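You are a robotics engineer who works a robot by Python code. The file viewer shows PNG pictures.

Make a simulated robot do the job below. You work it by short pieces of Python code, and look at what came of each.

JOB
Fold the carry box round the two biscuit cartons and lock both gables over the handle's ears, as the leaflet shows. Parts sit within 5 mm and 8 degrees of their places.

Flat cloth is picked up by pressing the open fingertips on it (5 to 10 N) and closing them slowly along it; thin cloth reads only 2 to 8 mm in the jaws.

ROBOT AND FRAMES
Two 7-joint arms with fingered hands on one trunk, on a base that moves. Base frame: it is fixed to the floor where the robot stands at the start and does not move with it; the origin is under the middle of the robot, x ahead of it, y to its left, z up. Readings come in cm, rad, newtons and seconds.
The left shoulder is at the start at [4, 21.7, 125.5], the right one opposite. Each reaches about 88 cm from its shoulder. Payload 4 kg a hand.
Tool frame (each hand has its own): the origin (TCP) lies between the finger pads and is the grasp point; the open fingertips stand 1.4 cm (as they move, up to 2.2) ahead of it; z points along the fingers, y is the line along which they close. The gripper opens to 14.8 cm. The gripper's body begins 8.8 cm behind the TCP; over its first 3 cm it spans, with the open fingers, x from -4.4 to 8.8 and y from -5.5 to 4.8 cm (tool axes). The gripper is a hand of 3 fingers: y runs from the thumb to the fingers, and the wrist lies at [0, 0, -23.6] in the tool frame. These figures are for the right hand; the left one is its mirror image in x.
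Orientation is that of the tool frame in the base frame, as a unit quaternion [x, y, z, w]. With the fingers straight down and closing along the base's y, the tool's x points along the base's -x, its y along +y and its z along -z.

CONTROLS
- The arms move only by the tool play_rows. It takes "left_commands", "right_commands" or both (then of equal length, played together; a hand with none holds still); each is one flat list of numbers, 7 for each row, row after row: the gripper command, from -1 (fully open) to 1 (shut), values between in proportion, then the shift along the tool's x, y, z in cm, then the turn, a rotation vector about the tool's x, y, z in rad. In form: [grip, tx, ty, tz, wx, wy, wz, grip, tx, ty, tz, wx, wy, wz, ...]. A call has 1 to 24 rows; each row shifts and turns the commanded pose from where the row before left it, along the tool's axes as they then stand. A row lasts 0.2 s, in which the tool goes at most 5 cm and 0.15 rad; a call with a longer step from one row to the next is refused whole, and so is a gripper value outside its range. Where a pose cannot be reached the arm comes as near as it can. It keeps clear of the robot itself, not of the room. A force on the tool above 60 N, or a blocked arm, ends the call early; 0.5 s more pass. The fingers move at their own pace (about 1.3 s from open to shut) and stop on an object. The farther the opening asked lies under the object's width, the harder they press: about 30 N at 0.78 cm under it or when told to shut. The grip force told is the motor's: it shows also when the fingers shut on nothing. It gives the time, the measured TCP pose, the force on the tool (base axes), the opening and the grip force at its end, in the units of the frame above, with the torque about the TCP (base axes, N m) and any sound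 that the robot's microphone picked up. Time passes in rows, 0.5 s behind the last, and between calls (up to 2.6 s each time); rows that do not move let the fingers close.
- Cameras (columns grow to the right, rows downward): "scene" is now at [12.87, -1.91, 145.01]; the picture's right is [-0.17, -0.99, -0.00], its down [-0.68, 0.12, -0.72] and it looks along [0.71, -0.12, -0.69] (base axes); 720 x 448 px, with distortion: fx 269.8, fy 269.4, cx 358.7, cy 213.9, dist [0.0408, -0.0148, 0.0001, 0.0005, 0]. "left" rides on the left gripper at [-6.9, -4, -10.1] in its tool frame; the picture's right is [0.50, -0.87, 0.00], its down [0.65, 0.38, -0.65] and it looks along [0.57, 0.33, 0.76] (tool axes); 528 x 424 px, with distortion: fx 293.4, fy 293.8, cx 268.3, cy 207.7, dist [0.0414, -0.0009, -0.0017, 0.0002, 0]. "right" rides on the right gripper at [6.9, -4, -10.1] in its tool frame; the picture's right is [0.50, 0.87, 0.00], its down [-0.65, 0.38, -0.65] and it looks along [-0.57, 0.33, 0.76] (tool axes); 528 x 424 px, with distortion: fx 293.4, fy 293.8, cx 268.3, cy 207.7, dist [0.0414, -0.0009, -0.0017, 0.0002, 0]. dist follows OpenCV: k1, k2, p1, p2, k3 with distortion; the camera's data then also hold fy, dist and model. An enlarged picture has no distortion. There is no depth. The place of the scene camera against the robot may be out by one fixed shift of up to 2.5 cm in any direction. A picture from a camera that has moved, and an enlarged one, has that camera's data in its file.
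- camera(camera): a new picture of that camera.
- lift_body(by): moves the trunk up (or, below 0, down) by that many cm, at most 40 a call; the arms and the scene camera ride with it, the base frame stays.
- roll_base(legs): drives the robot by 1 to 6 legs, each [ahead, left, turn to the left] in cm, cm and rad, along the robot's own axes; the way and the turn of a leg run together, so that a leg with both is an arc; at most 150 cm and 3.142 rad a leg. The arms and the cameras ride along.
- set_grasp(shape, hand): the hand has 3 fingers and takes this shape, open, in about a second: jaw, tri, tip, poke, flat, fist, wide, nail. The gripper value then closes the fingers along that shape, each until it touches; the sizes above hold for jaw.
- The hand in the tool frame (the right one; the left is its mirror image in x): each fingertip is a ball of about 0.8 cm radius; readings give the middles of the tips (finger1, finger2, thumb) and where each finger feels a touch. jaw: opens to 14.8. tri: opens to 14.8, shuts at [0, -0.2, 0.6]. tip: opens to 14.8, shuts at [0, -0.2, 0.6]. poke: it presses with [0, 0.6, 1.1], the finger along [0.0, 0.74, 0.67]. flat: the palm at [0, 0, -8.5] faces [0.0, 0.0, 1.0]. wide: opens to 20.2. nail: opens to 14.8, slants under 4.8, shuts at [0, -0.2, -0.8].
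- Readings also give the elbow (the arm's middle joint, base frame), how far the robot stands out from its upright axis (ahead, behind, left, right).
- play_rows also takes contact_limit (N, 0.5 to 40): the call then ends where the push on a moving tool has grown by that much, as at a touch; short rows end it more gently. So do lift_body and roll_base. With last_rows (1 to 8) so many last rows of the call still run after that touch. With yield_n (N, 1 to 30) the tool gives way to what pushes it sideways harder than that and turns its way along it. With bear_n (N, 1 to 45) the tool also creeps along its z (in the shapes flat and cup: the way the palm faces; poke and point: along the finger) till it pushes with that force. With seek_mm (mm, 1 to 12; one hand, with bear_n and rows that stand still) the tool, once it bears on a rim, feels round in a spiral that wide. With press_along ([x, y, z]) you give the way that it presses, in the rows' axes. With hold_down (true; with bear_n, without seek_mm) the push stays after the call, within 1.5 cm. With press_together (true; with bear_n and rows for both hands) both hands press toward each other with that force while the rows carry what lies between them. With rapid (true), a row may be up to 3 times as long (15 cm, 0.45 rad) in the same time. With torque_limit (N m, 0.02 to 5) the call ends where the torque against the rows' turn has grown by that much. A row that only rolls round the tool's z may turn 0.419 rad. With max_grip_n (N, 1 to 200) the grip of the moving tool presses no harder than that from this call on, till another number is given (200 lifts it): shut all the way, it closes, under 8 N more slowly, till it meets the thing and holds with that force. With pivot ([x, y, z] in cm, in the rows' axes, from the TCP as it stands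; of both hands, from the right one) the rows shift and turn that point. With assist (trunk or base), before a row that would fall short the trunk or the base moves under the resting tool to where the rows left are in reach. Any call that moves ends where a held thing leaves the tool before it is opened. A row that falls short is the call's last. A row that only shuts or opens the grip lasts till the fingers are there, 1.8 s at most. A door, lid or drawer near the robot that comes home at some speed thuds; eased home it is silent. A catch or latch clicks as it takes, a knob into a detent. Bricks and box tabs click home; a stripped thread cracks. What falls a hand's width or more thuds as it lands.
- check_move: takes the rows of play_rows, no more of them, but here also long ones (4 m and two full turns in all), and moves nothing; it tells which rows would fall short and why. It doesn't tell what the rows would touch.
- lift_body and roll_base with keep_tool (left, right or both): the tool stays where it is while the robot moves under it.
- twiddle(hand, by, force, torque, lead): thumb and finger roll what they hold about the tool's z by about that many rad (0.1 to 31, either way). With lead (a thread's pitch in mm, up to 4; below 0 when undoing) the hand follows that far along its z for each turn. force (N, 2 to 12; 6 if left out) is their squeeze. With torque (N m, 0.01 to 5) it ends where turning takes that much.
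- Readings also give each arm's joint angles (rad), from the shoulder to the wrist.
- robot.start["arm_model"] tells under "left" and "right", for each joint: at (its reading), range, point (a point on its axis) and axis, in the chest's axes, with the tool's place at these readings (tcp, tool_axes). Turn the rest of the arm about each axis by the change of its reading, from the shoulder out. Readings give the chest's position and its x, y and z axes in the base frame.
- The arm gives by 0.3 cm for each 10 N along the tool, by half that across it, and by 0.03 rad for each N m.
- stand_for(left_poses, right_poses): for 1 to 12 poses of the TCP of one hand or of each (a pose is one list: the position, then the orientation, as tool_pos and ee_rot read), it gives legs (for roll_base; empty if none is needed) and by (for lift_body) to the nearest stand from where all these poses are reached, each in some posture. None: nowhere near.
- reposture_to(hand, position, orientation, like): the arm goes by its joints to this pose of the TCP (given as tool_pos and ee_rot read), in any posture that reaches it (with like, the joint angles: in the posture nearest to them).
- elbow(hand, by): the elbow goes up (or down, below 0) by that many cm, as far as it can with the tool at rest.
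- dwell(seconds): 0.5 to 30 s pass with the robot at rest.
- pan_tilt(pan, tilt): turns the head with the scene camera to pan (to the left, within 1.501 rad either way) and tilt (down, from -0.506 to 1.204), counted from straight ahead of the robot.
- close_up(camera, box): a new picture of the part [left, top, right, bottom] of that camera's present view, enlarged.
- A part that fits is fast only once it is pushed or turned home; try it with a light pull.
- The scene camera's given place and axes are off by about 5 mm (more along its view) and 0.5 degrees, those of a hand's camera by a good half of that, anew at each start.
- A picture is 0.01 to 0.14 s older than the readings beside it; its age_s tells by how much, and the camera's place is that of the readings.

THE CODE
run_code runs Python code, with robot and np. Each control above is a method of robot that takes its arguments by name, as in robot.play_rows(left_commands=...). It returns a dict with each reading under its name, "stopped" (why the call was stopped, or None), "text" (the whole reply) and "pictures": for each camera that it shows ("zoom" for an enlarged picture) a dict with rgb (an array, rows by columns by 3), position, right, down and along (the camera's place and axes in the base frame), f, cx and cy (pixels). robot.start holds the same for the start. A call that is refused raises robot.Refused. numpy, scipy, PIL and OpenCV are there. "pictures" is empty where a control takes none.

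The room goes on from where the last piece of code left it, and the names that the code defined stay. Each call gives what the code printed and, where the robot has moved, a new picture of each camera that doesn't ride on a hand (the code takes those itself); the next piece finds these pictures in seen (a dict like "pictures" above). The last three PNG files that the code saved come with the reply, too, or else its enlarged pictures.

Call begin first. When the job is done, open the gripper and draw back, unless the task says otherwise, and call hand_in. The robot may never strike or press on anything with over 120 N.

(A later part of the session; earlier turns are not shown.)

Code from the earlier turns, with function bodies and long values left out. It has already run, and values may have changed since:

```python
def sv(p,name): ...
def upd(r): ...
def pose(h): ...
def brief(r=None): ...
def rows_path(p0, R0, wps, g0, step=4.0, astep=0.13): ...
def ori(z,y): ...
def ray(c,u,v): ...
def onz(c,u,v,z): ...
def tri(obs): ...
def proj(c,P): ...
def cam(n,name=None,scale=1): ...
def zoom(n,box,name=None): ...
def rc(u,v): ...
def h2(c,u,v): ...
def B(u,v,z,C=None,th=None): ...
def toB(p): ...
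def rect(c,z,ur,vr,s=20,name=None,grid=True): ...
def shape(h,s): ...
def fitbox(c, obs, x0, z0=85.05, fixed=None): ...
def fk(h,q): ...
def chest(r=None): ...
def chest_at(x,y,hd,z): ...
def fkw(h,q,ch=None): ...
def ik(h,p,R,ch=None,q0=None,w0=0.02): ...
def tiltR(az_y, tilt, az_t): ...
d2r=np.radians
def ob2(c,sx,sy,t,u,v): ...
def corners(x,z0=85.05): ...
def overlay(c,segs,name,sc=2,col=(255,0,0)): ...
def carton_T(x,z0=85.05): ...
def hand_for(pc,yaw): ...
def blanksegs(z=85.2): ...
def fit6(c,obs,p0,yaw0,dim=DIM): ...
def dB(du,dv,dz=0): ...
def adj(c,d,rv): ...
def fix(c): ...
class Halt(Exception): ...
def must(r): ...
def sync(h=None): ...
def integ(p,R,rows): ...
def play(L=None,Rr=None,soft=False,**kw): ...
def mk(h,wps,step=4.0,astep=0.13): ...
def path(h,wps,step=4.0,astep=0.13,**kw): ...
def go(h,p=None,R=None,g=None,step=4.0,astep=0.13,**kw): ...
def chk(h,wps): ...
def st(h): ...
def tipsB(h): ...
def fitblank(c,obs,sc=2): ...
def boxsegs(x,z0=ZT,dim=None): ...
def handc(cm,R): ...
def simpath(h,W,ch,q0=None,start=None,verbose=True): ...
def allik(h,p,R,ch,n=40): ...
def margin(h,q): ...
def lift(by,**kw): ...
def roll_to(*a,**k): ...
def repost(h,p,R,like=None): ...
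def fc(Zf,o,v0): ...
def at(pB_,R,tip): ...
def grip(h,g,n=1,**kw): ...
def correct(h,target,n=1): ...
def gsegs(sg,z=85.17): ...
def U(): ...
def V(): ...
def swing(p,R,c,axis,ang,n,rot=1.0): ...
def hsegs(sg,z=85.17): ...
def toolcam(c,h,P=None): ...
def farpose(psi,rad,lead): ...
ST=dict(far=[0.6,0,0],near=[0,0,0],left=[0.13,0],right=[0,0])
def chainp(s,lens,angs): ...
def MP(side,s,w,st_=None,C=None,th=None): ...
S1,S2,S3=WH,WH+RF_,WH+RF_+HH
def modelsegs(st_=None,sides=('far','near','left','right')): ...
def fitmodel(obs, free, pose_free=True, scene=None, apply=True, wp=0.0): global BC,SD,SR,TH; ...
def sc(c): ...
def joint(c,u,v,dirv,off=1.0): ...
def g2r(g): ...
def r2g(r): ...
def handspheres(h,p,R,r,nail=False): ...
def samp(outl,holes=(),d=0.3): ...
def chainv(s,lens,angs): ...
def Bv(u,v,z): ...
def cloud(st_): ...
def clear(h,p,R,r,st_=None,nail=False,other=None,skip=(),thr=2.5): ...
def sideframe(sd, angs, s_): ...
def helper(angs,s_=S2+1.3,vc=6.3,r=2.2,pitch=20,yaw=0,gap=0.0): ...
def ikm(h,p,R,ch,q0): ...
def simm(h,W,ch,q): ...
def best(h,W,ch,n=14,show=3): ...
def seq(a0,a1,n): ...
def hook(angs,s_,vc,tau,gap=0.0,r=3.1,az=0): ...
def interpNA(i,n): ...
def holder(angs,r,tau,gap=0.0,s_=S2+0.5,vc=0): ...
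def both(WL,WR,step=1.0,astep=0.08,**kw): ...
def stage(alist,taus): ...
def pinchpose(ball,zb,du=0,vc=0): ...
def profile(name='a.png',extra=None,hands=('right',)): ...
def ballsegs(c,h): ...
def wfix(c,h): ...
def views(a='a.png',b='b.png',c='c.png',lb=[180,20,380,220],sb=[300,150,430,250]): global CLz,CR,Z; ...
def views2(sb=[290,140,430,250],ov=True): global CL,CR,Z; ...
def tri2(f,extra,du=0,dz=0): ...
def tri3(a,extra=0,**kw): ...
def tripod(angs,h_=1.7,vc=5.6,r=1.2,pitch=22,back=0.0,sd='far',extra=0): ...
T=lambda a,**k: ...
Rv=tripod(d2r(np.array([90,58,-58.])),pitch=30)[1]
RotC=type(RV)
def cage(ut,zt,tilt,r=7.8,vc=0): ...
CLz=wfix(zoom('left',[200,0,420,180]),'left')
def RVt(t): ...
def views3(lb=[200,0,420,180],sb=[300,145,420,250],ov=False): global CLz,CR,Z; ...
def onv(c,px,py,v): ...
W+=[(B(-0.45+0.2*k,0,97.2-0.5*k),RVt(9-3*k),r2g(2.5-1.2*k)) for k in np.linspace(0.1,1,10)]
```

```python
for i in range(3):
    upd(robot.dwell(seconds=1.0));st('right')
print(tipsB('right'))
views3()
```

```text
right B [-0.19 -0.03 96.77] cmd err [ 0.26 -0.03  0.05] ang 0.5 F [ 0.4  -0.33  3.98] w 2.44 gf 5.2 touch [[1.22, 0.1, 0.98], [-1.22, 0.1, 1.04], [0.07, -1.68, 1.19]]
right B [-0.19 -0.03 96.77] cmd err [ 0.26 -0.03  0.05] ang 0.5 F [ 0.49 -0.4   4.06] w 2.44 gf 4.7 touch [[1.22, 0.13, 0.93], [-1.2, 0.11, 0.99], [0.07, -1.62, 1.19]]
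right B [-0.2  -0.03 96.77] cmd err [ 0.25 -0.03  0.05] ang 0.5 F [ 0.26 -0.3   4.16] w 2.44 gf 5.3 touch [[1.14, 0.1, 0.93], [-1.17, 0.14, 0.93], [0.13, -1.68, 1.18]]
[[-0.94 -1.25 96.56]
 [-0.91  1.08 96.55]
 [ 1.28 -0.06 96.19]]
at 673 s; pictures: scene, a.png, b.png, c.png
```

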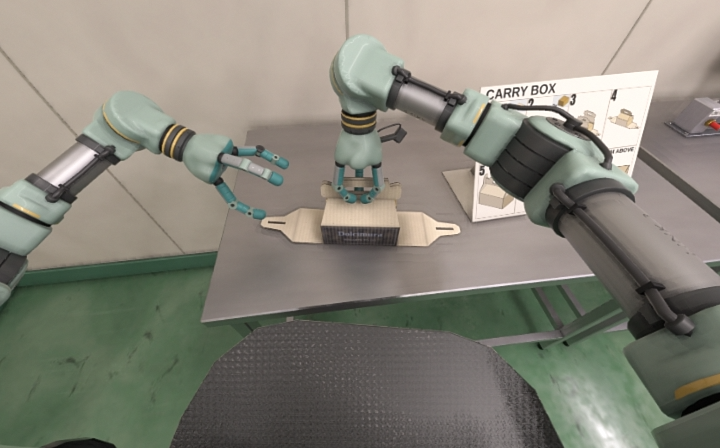

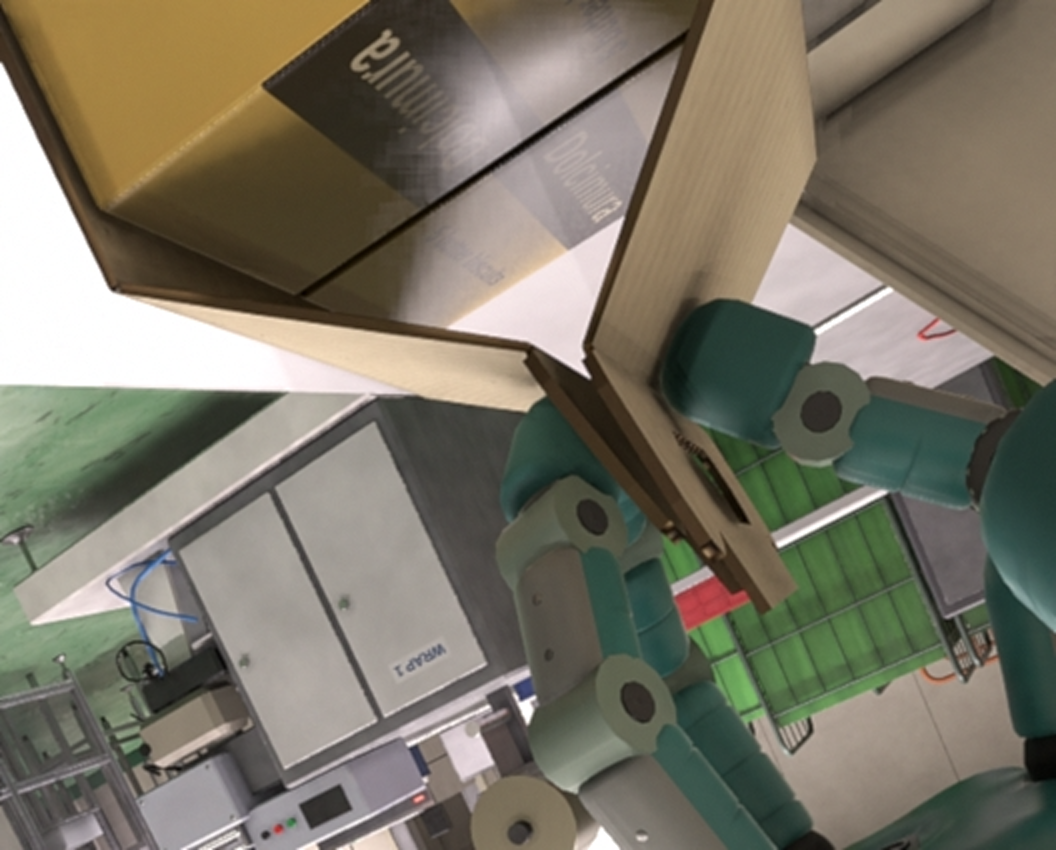

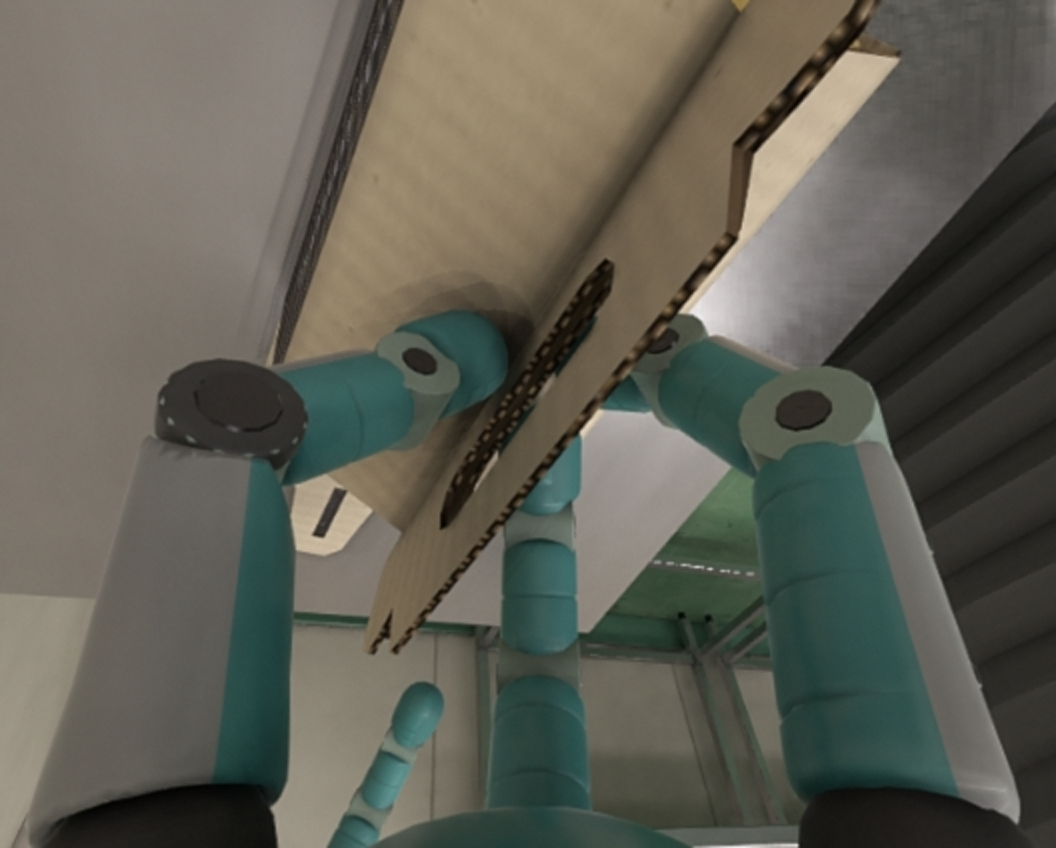

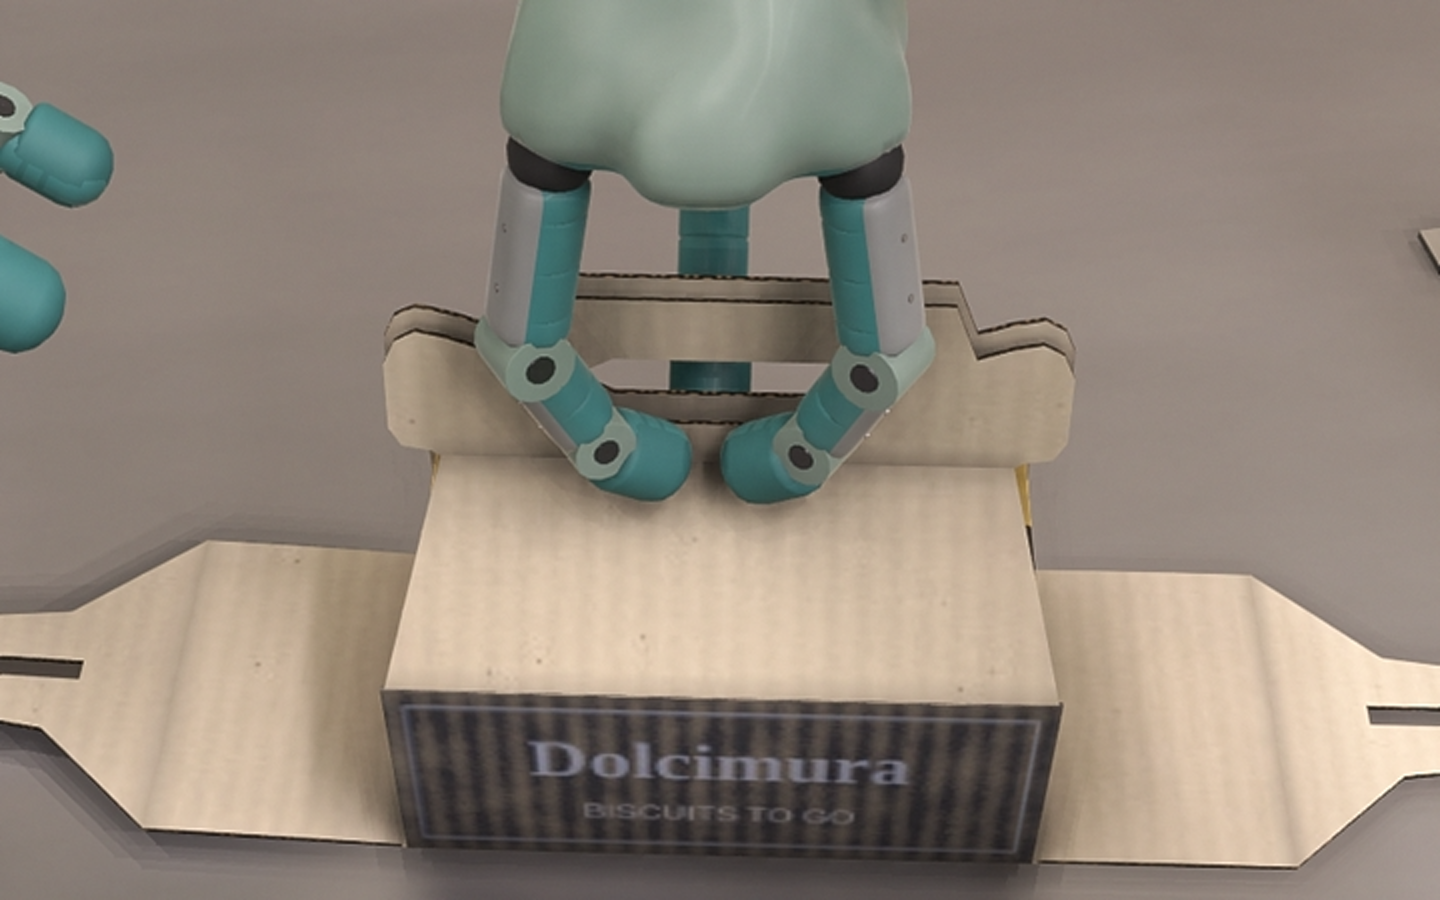

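```python
ST['near']=list(d2r(np.array([90.3,53.5,-41.])));ST['far']=list(d2r(np.array([93.3,45,-54.5])))
for sd in('near','far'): print(sd,[toB(MP(sd,x,0))[[0,2]] for x in (S1,S2,S2+3.6,S3)])
def f1press(u,v,z,r=3.0,pitch=35,roll=-25):
    R=tripod(d2r(np.array([90,58,-58.])),pitch=pitch)[1]*RotC.from_rotvec([0,0,d2r(roll)])
    return B(u,v,z)-R.apply([-.866*r,r/2,0.6]),R,r2g(r)
oth=('right',*pose('right'),1.5)
for roll in(-25,0,25):
    p,R,g=f1press(0.7,7.5,100.4,roll=roll);print(roll,toB(p),[toB(p+R.apply(t)) for t in([2.6,1.5,.6],[0,-3,.6])],clear('left',p,R,3.0,other=oth),chk('left',[(p,R)]))
```

```text
near [array([-5.12, 92.13]), array([-0.29, 95.67]), array([ 0.51, 99.18]), array([  0.71, 100.08])]
far [array([ 4.76, 92.12]), array([ 0.29, 96.1 ]), array([ 0.67, 99.68]), array([  0.77, 100.6 ])]
every row is in reach
-25 [  3.16   7.   102.15] [array([  2.9 ,   4.8 , 104.26]), array([  5.88,   7.24, 100.77])] {'far': ('f1tip', -0.1), 'near': ('f1tip', 0.4), 'hand': ('f2L0', 'body', 1.4)} True
every row is in reach
0 [  2.2    6.5  102.87] [array([  0.7 ,   4.52, 104.66]), array([  5.2 ,   6.01, 102.53])] {'far': ('f1tip', -0.1), 'near': ('f1tip', 0.4), 'hand': ('f2tip', 'f2L2', 0.2)} True
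every row is in reach
25 [  0.96   6.28 103.19] [array([ -1.5 ,   4.8 , 104.26]), array([  3.68,   5.06, 103.89])] {'far': ('f1tip', -0.1), 'near': ('f1tip', 0.4), 'hand': ('f2tip', 'f2L2', -0.2)} True
at 673 s; pictures: scene
```

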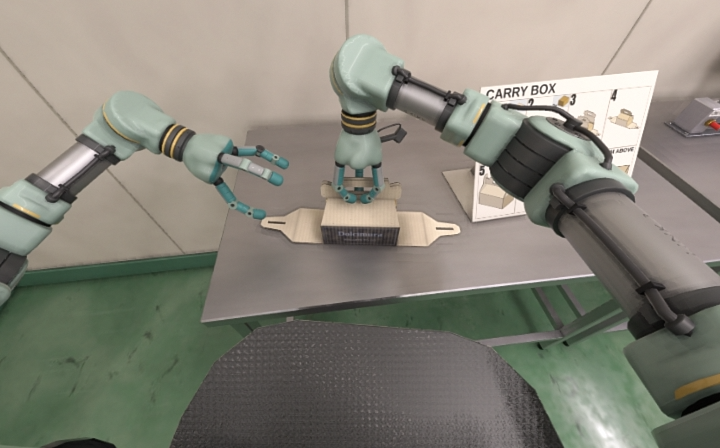

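```python
for r_ in(1.6,2.2):
  for pitch in(15,22):
    for roll in(-20,0):
        p,R,g=f1press(0.7,7.5,100.45,r=r_,pitch=pitch,roll=roll);print(r_,pitch,roll,toB(p),clear('left',p,R,r_,other=oth),clear('left',p,R,r_,skip=[('far','f1tip')])['far'])
p,R,g=f1press(0.7,7.5,100.45,r=2.0,pitch=22,roll=-15);print(chk('left',[(p,R)]))
```

```text
1.6 15 -20 [  1.93   7.81 101.6 ] {'far': ('f1tip', -0.0), 'near': ('f1L0', 0.4), 'hand': ('f1tip', 'f2L1', 2.5)} ('f1L0', 0.1)
1.6 15 0 [  1.5    7.72 101.94] {'far': ('f1L0', -0.0), 'near': ('f1L0', 0.4), 'hand': ('f2tip', 'f2L2', 1.9)} ('f1L0', -0.0)
1.6 22 -20 [  1.93   7.67 101.63] {'far': ('f1tip', -0.0), 'near': ('f1tip', 0.5), 'hand': ('f2tip', 'f2L2', 2.3)} ('f1L0', 0.1)
1.6 22 0 [  1.5    7.54 101.96] {'far': ('f1tip', -0.0), 'near': ('f1L0', 0.5), 'hand': ('f2tip', 'f2L2', 1.7)} ('f1L0', 0.1)
2.2 15 -20 [  2.39   7.71 101.97] {'far': ('f1tip', -0.0), 'near': ('f1L0', 0.5), 'hand': ('f1tip', 'f2L1', 2.5)} ('f1L0', 0.1)
2.2 15 0 [  1.8    7.59 102.45] {'far': ('f1tip', -0.0), 'near': ('f1L0', 0.4), 'hand': ('f2tip', 'f2L2', 1.9)} ('f1L0', -0.0)
2.2 22 -20 [  2.39   7.53 101.99] {'far': ('f1tip', -0.0), 'near': ('f1tip', 0.5), 'hand': ('f2tip', 'f2L2', 2.4)} ('f1L0', 0.2)
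2.2 22 0 [  1.8    7.34 102.44] {'far': ('f1tip', -0.0), 'near': ('f1tip', 0.5), 'hand': ('f2tip', 'f2L2', 1.5)} ('f1L0', 0.1)
every row is in reach
True
at 673 s; pictures: scene
```

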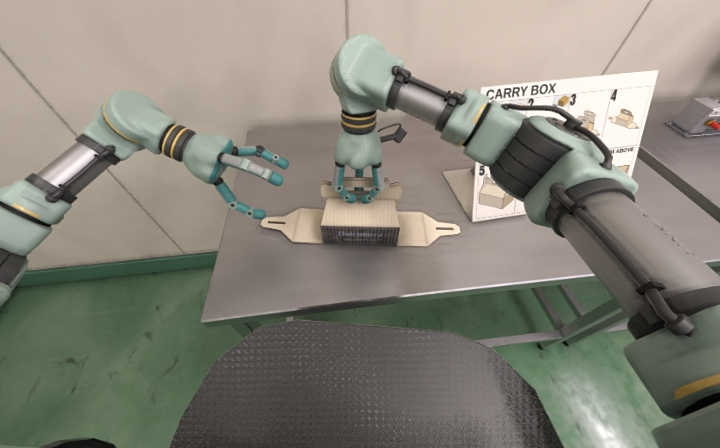

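```python
F=lambda u,v,z: f1press(u,v,z,r=2.2,pitch=22,roll=-28)
path('left',[F(0.6,14,101.6)],step=1.5)
path('left',[F(0.6,7.5,101.3)],step=1.0,contact_limit=3)
upd(robot.dwell(seconds=0.5));st('left');print(tipsB('left'))
views3(lb=[130,60,400,280])
```

```text
left B [  2.42   7.3  102.61] cmd err [-0.04 -0.32  0.  ] ang 0.4 F [ 0.4   0.04 -0.19] w 2.94 gf 0.2 touch None
[[  0.5    7.11 101.22]
 [  2.42   5.85 104.5 ]
 [  4.5    7.12 101.37]]
at 678 s; pictures: scene, a.png, b.png, c.png
```

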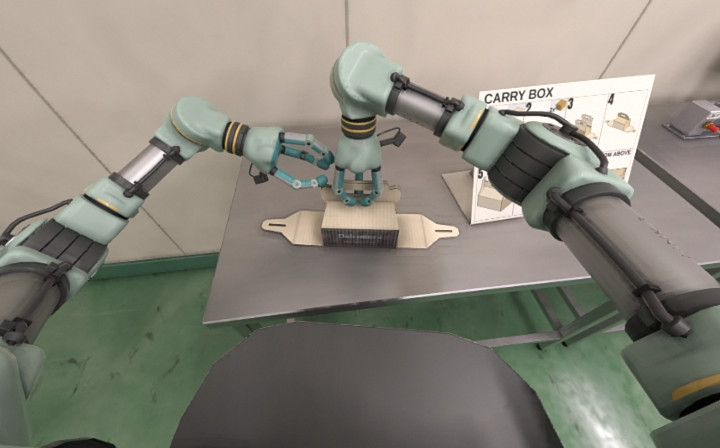

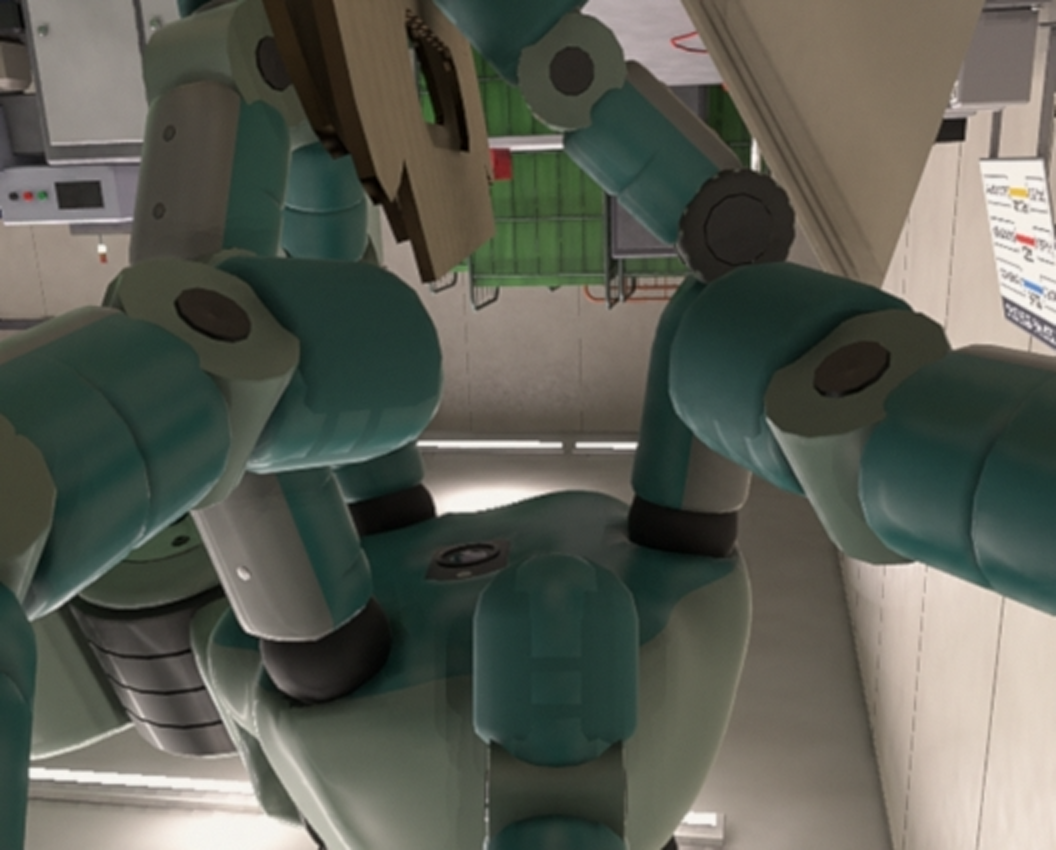

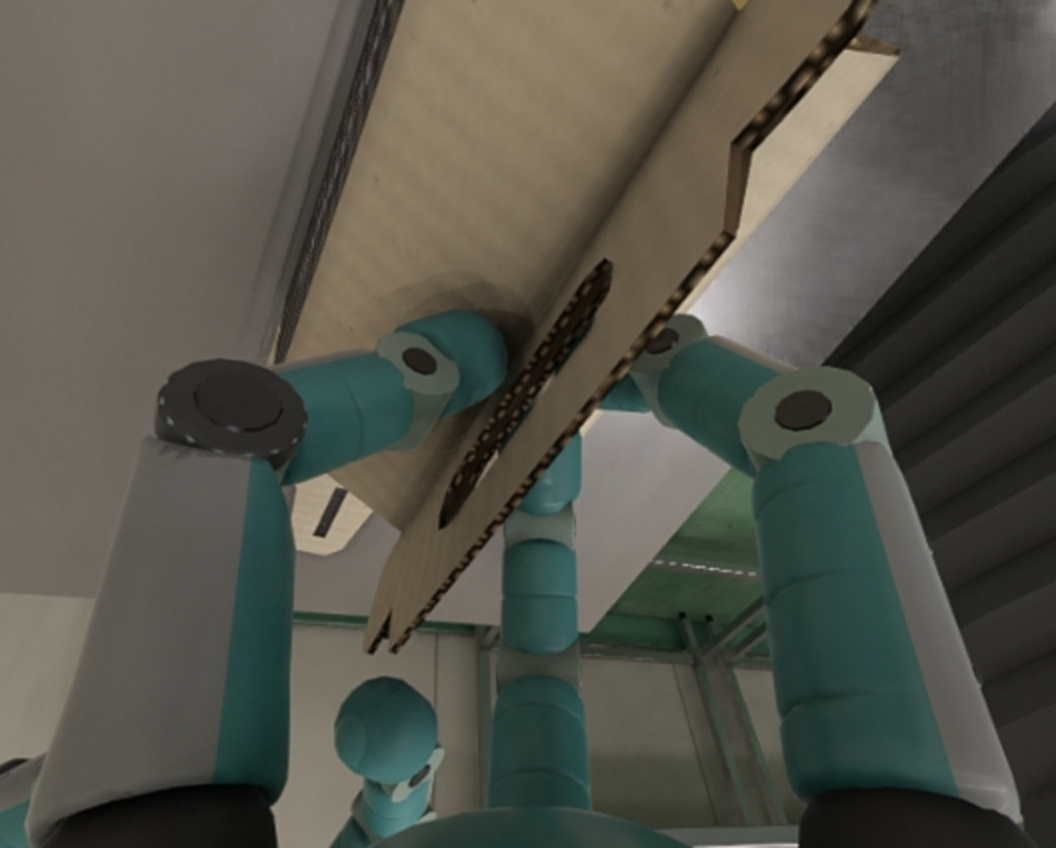

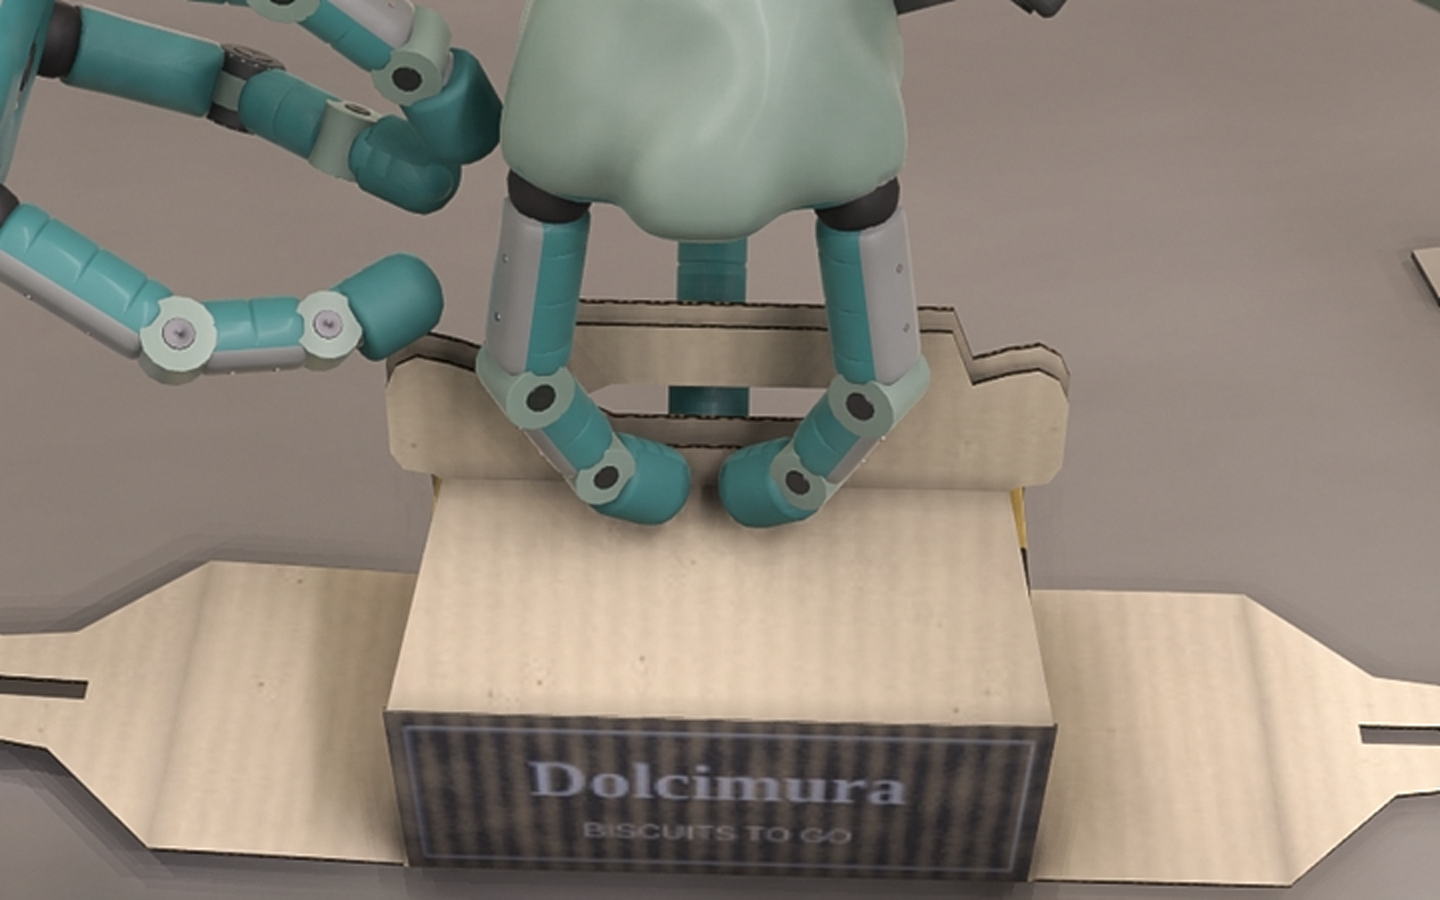

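```python
zc=None
for z in(100.9,100.6,100.4,100.2,100.0):
    path('left',[F(0.6,7.7,z)],step=0.15);r=upd(robot.dwell(seconds=0.5))
    print(z,tipsB('left')[0],r['left_mean force'],r['right_mean force'],r['right_grip_width'],r['right_grip_force'])
    if r['left_mean force'][2]>2.0: break
views3(lb=[130,0,400,220])
```

```text
100.9 [  0.52   7.49 100.84] [0.32, -0.29, 0.26] [0.72, -0.6, 4.64] 2.44 4.7
100.6 [  0.57   7.53 100.37] [-0.37, -0.08, 0.21] [0.41, -0.67, 4.6] 2.44 5.2
100.4 [  0.4    7.46 100.38] [-0.02, 0.08, -0.01] [0.27, -0.17, 4.28] 2.44 4.9
100.2 [  0.37   7.62 100.16] [0.23, 0.24, 1.11] [0.21, -0.24, 4.36] 2.43 5.1
100.0 [ 0.46  7.49 99.92] [-0.43, -0.12, 2.05] [0.26, -0.1, 3.52] 2.41 4.7
at 685 s; pictures: scene, a.png, b.png, c.png
```

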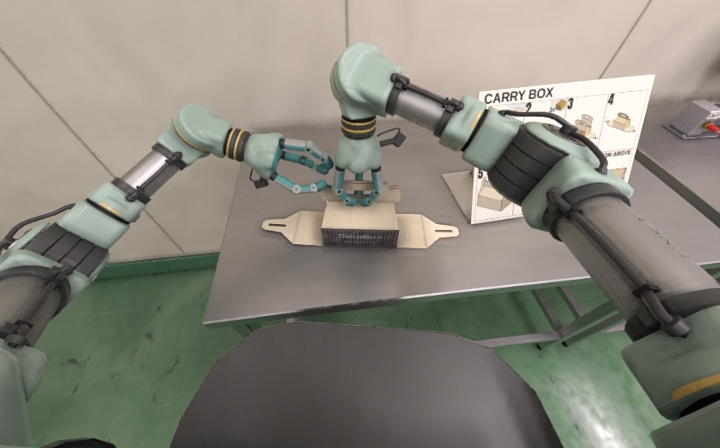

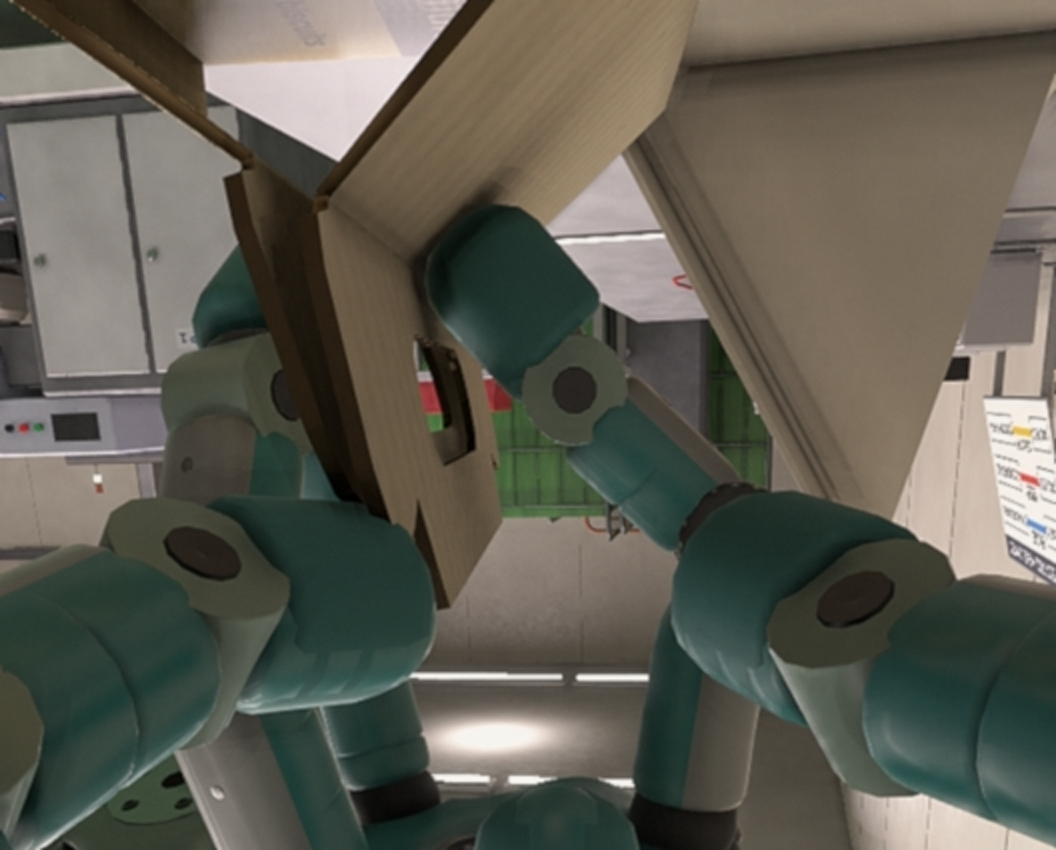

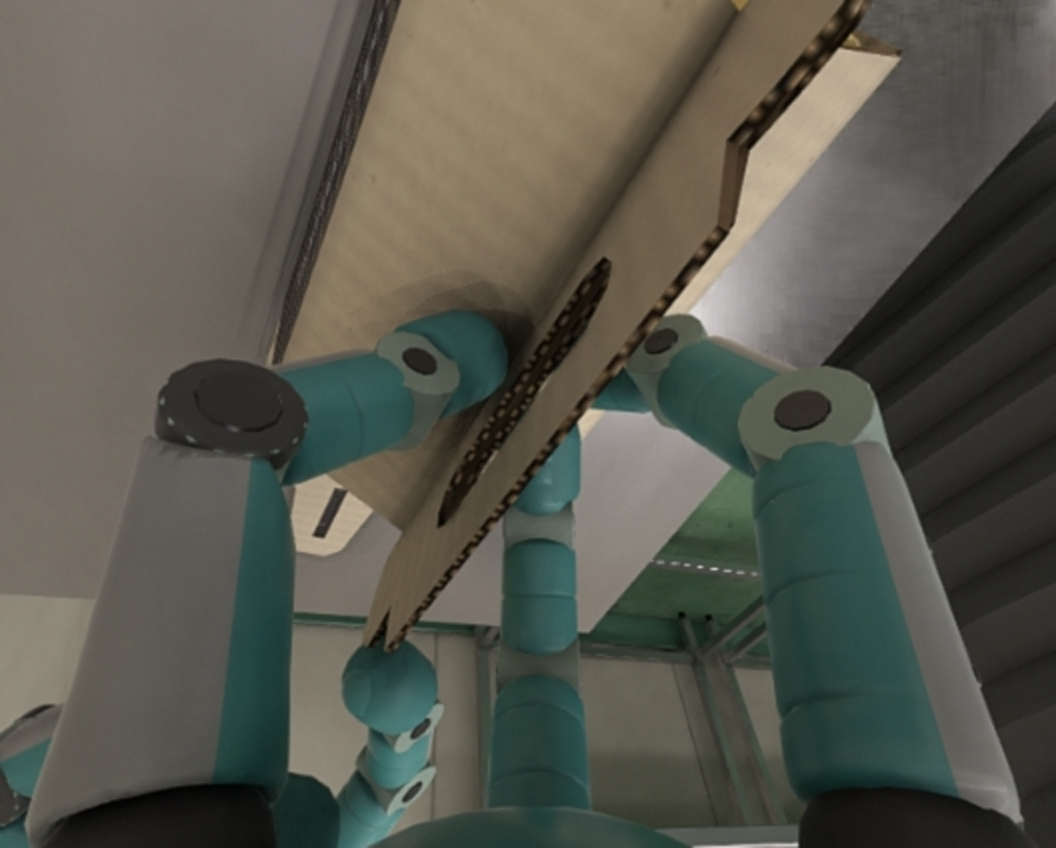

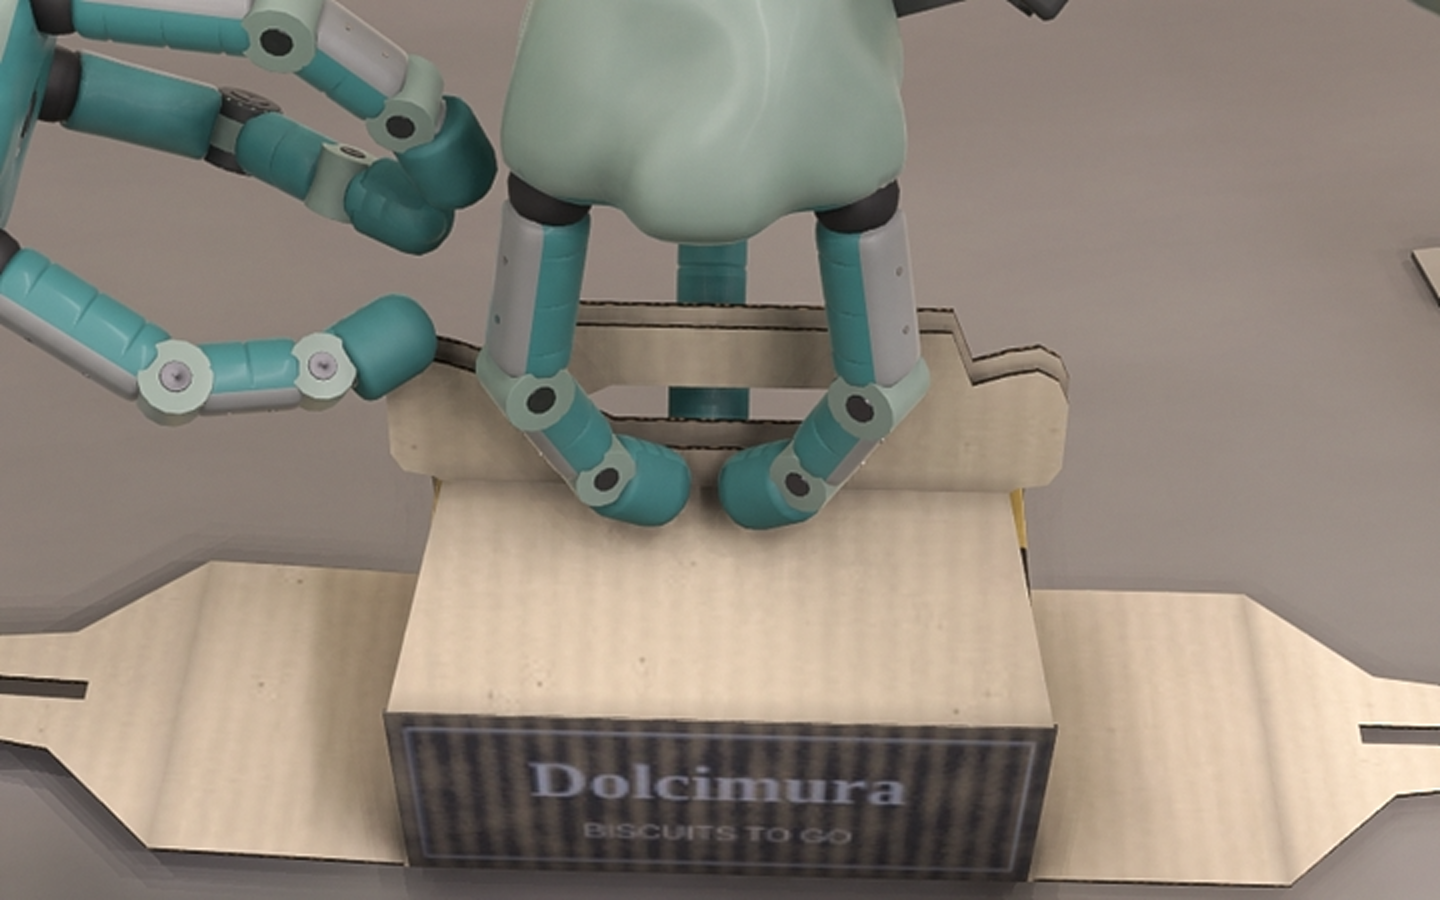

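```python
for k,z in enumerate((99.8,99.6,99.4,99.2,99.0)):
    path('left',[F(0.6-0.08*(k+1),7.7,z)],step=0.1);r=upd(robot.dwell(seconds=0.5))
    print(z,tipsB('left')[0],r['left_mean force'],r['right_mean force'],r['right_grip_width'],r['right_grip_force'])
    if r['left_mean force'][2]>8.0 or tipsB('left')[0][2]<99.35: break
views3(lb=[130,0,400,220])
```

```text
99.8 [ 0.3   7.7  99.62] [-0.16, -0.14, 2.47] [0.26, -0.16, 1.93] 2.4 5.5
99.6 [ 0.34  7.67 99.6 ] [-0.18, 2.0, 2.94] [-0.11, -0.47, 2.0] 2.4 5.1
99.4 [ 0.38  7.55 99.4 ] [0.21, 1.92, 3.97] [-0.56, -0.07, 1.12] 2.39 5.3
99.2 [ 0.39  7.71 99.18] [0.94, 0.58, 4.64] [-0.54, -0.4, 0.37] 2.38 4.7
at 691 s; pictures: scene, a.png, b.png, c.png
```

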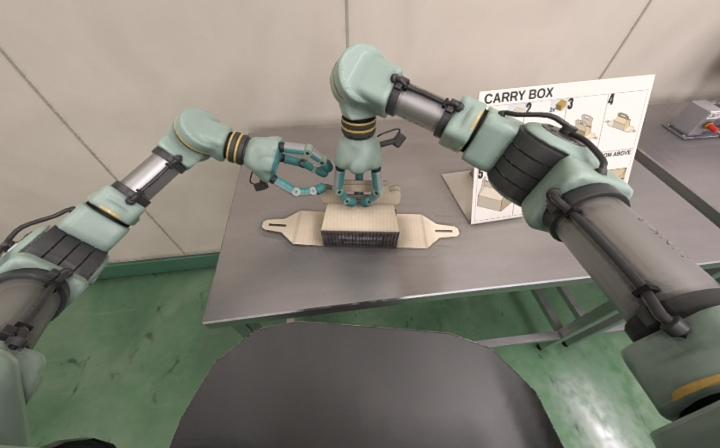

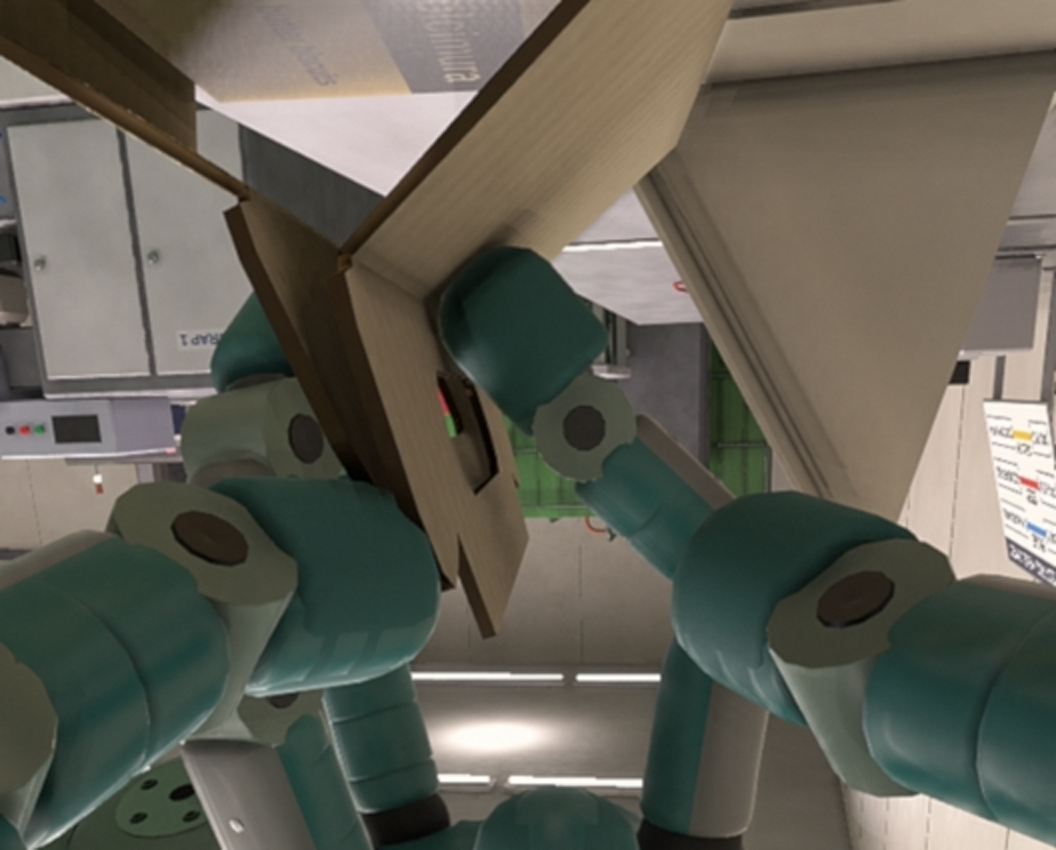

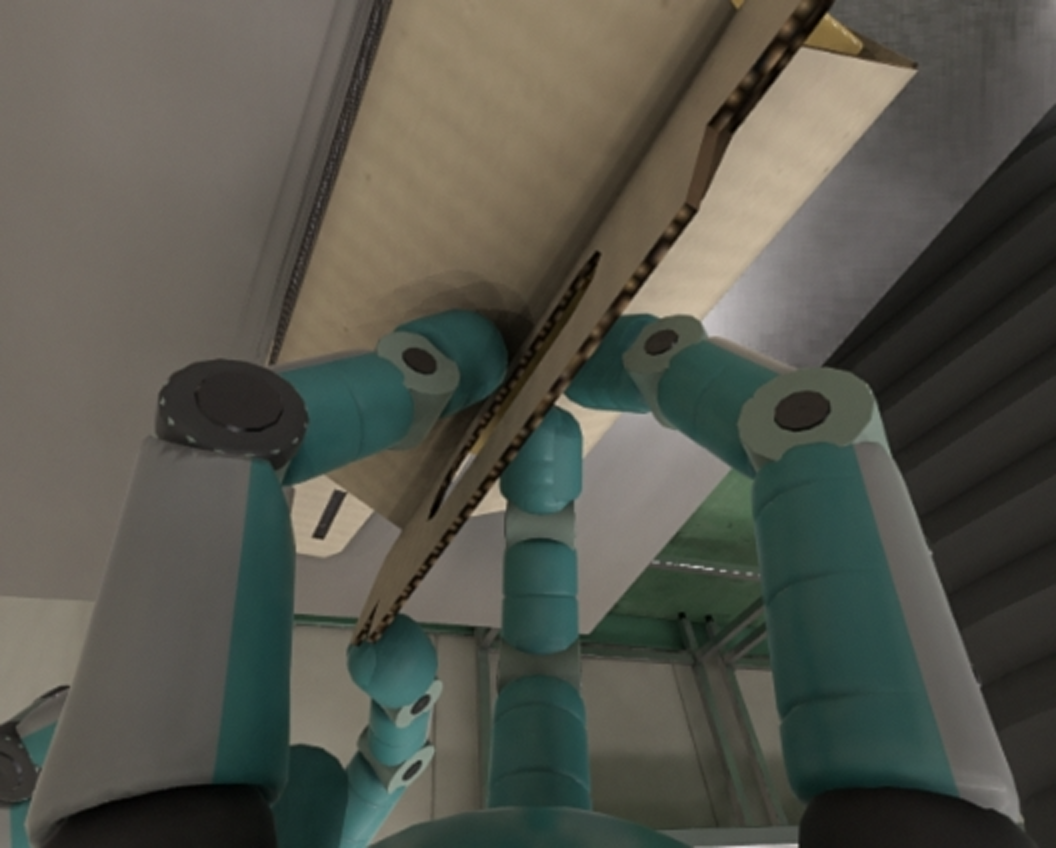

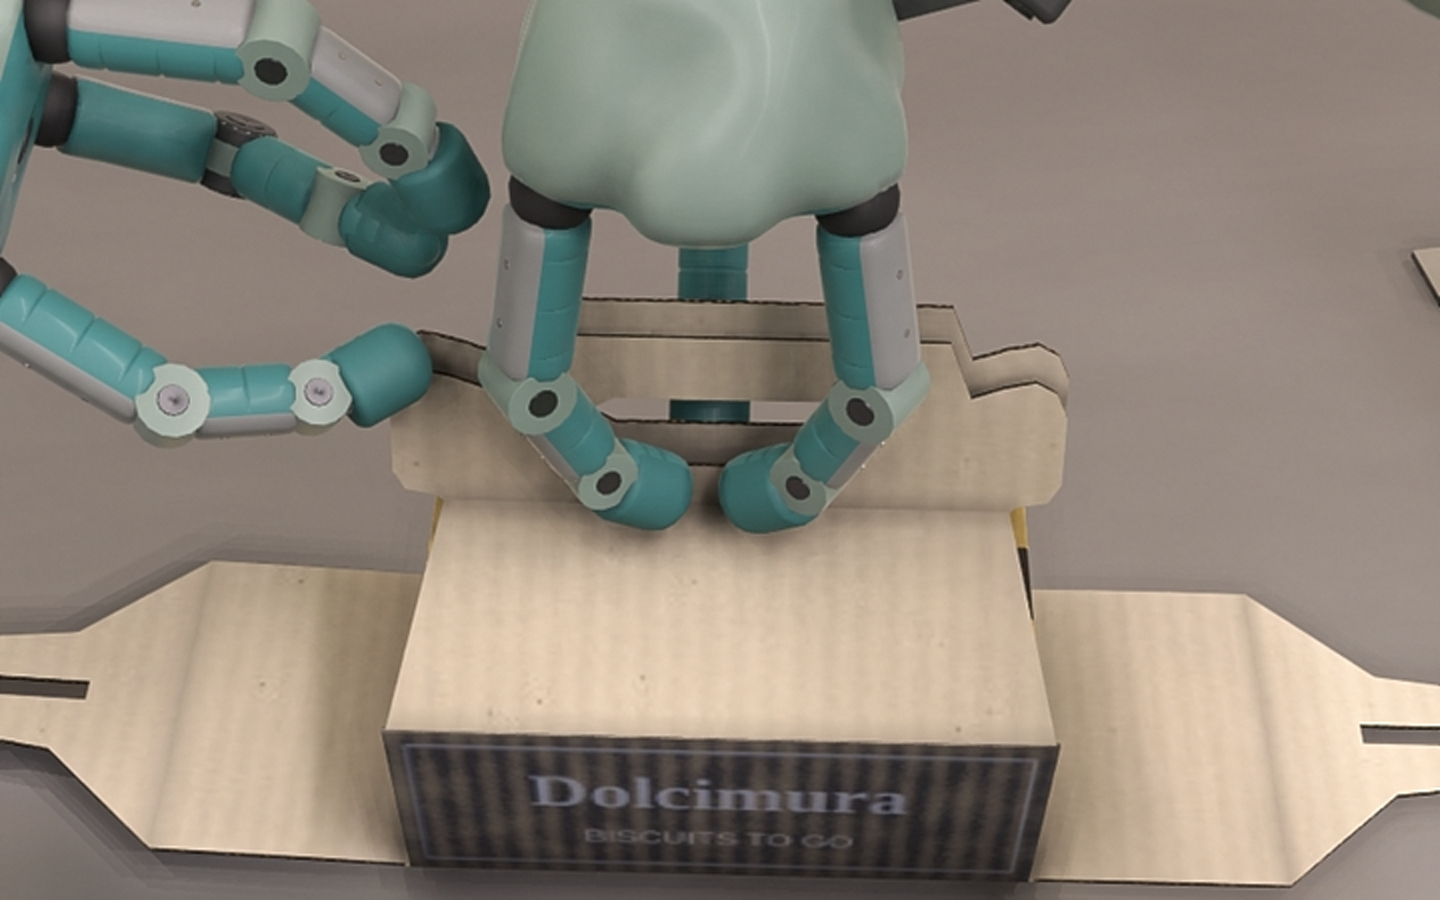

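```python
path('left',[F(0.3,7.7,101.2)],step=0.3)
path('left',[F(0.3,12,101.4)],step=1.0)
go('left',B(-3.5,17.5,101),Rv,g=r2g(6.5),step=1.5)
upd(robot.dwell(seconds=0.6));st('right');print(tipsB('right'))
views3()
```

```text
right B [-0.13  0.04 96.78] cmd err [0.32 0.04 0.06] ang 0.3 F [-0.19 -0.42  3.36] w 2.43 gf 5.0 touch [[1.11, 0.06, 0.75], [-1.12, 0.15, 0.9], [0.09, -1.58, 1.17]]
[[-0.86 -1.09 96.53]
 [-0.84  1.15 96.57]
 [ 1.44  0.09 96.29]]
at 697 s; pictures: scene, a.png, b.png, c.png
```

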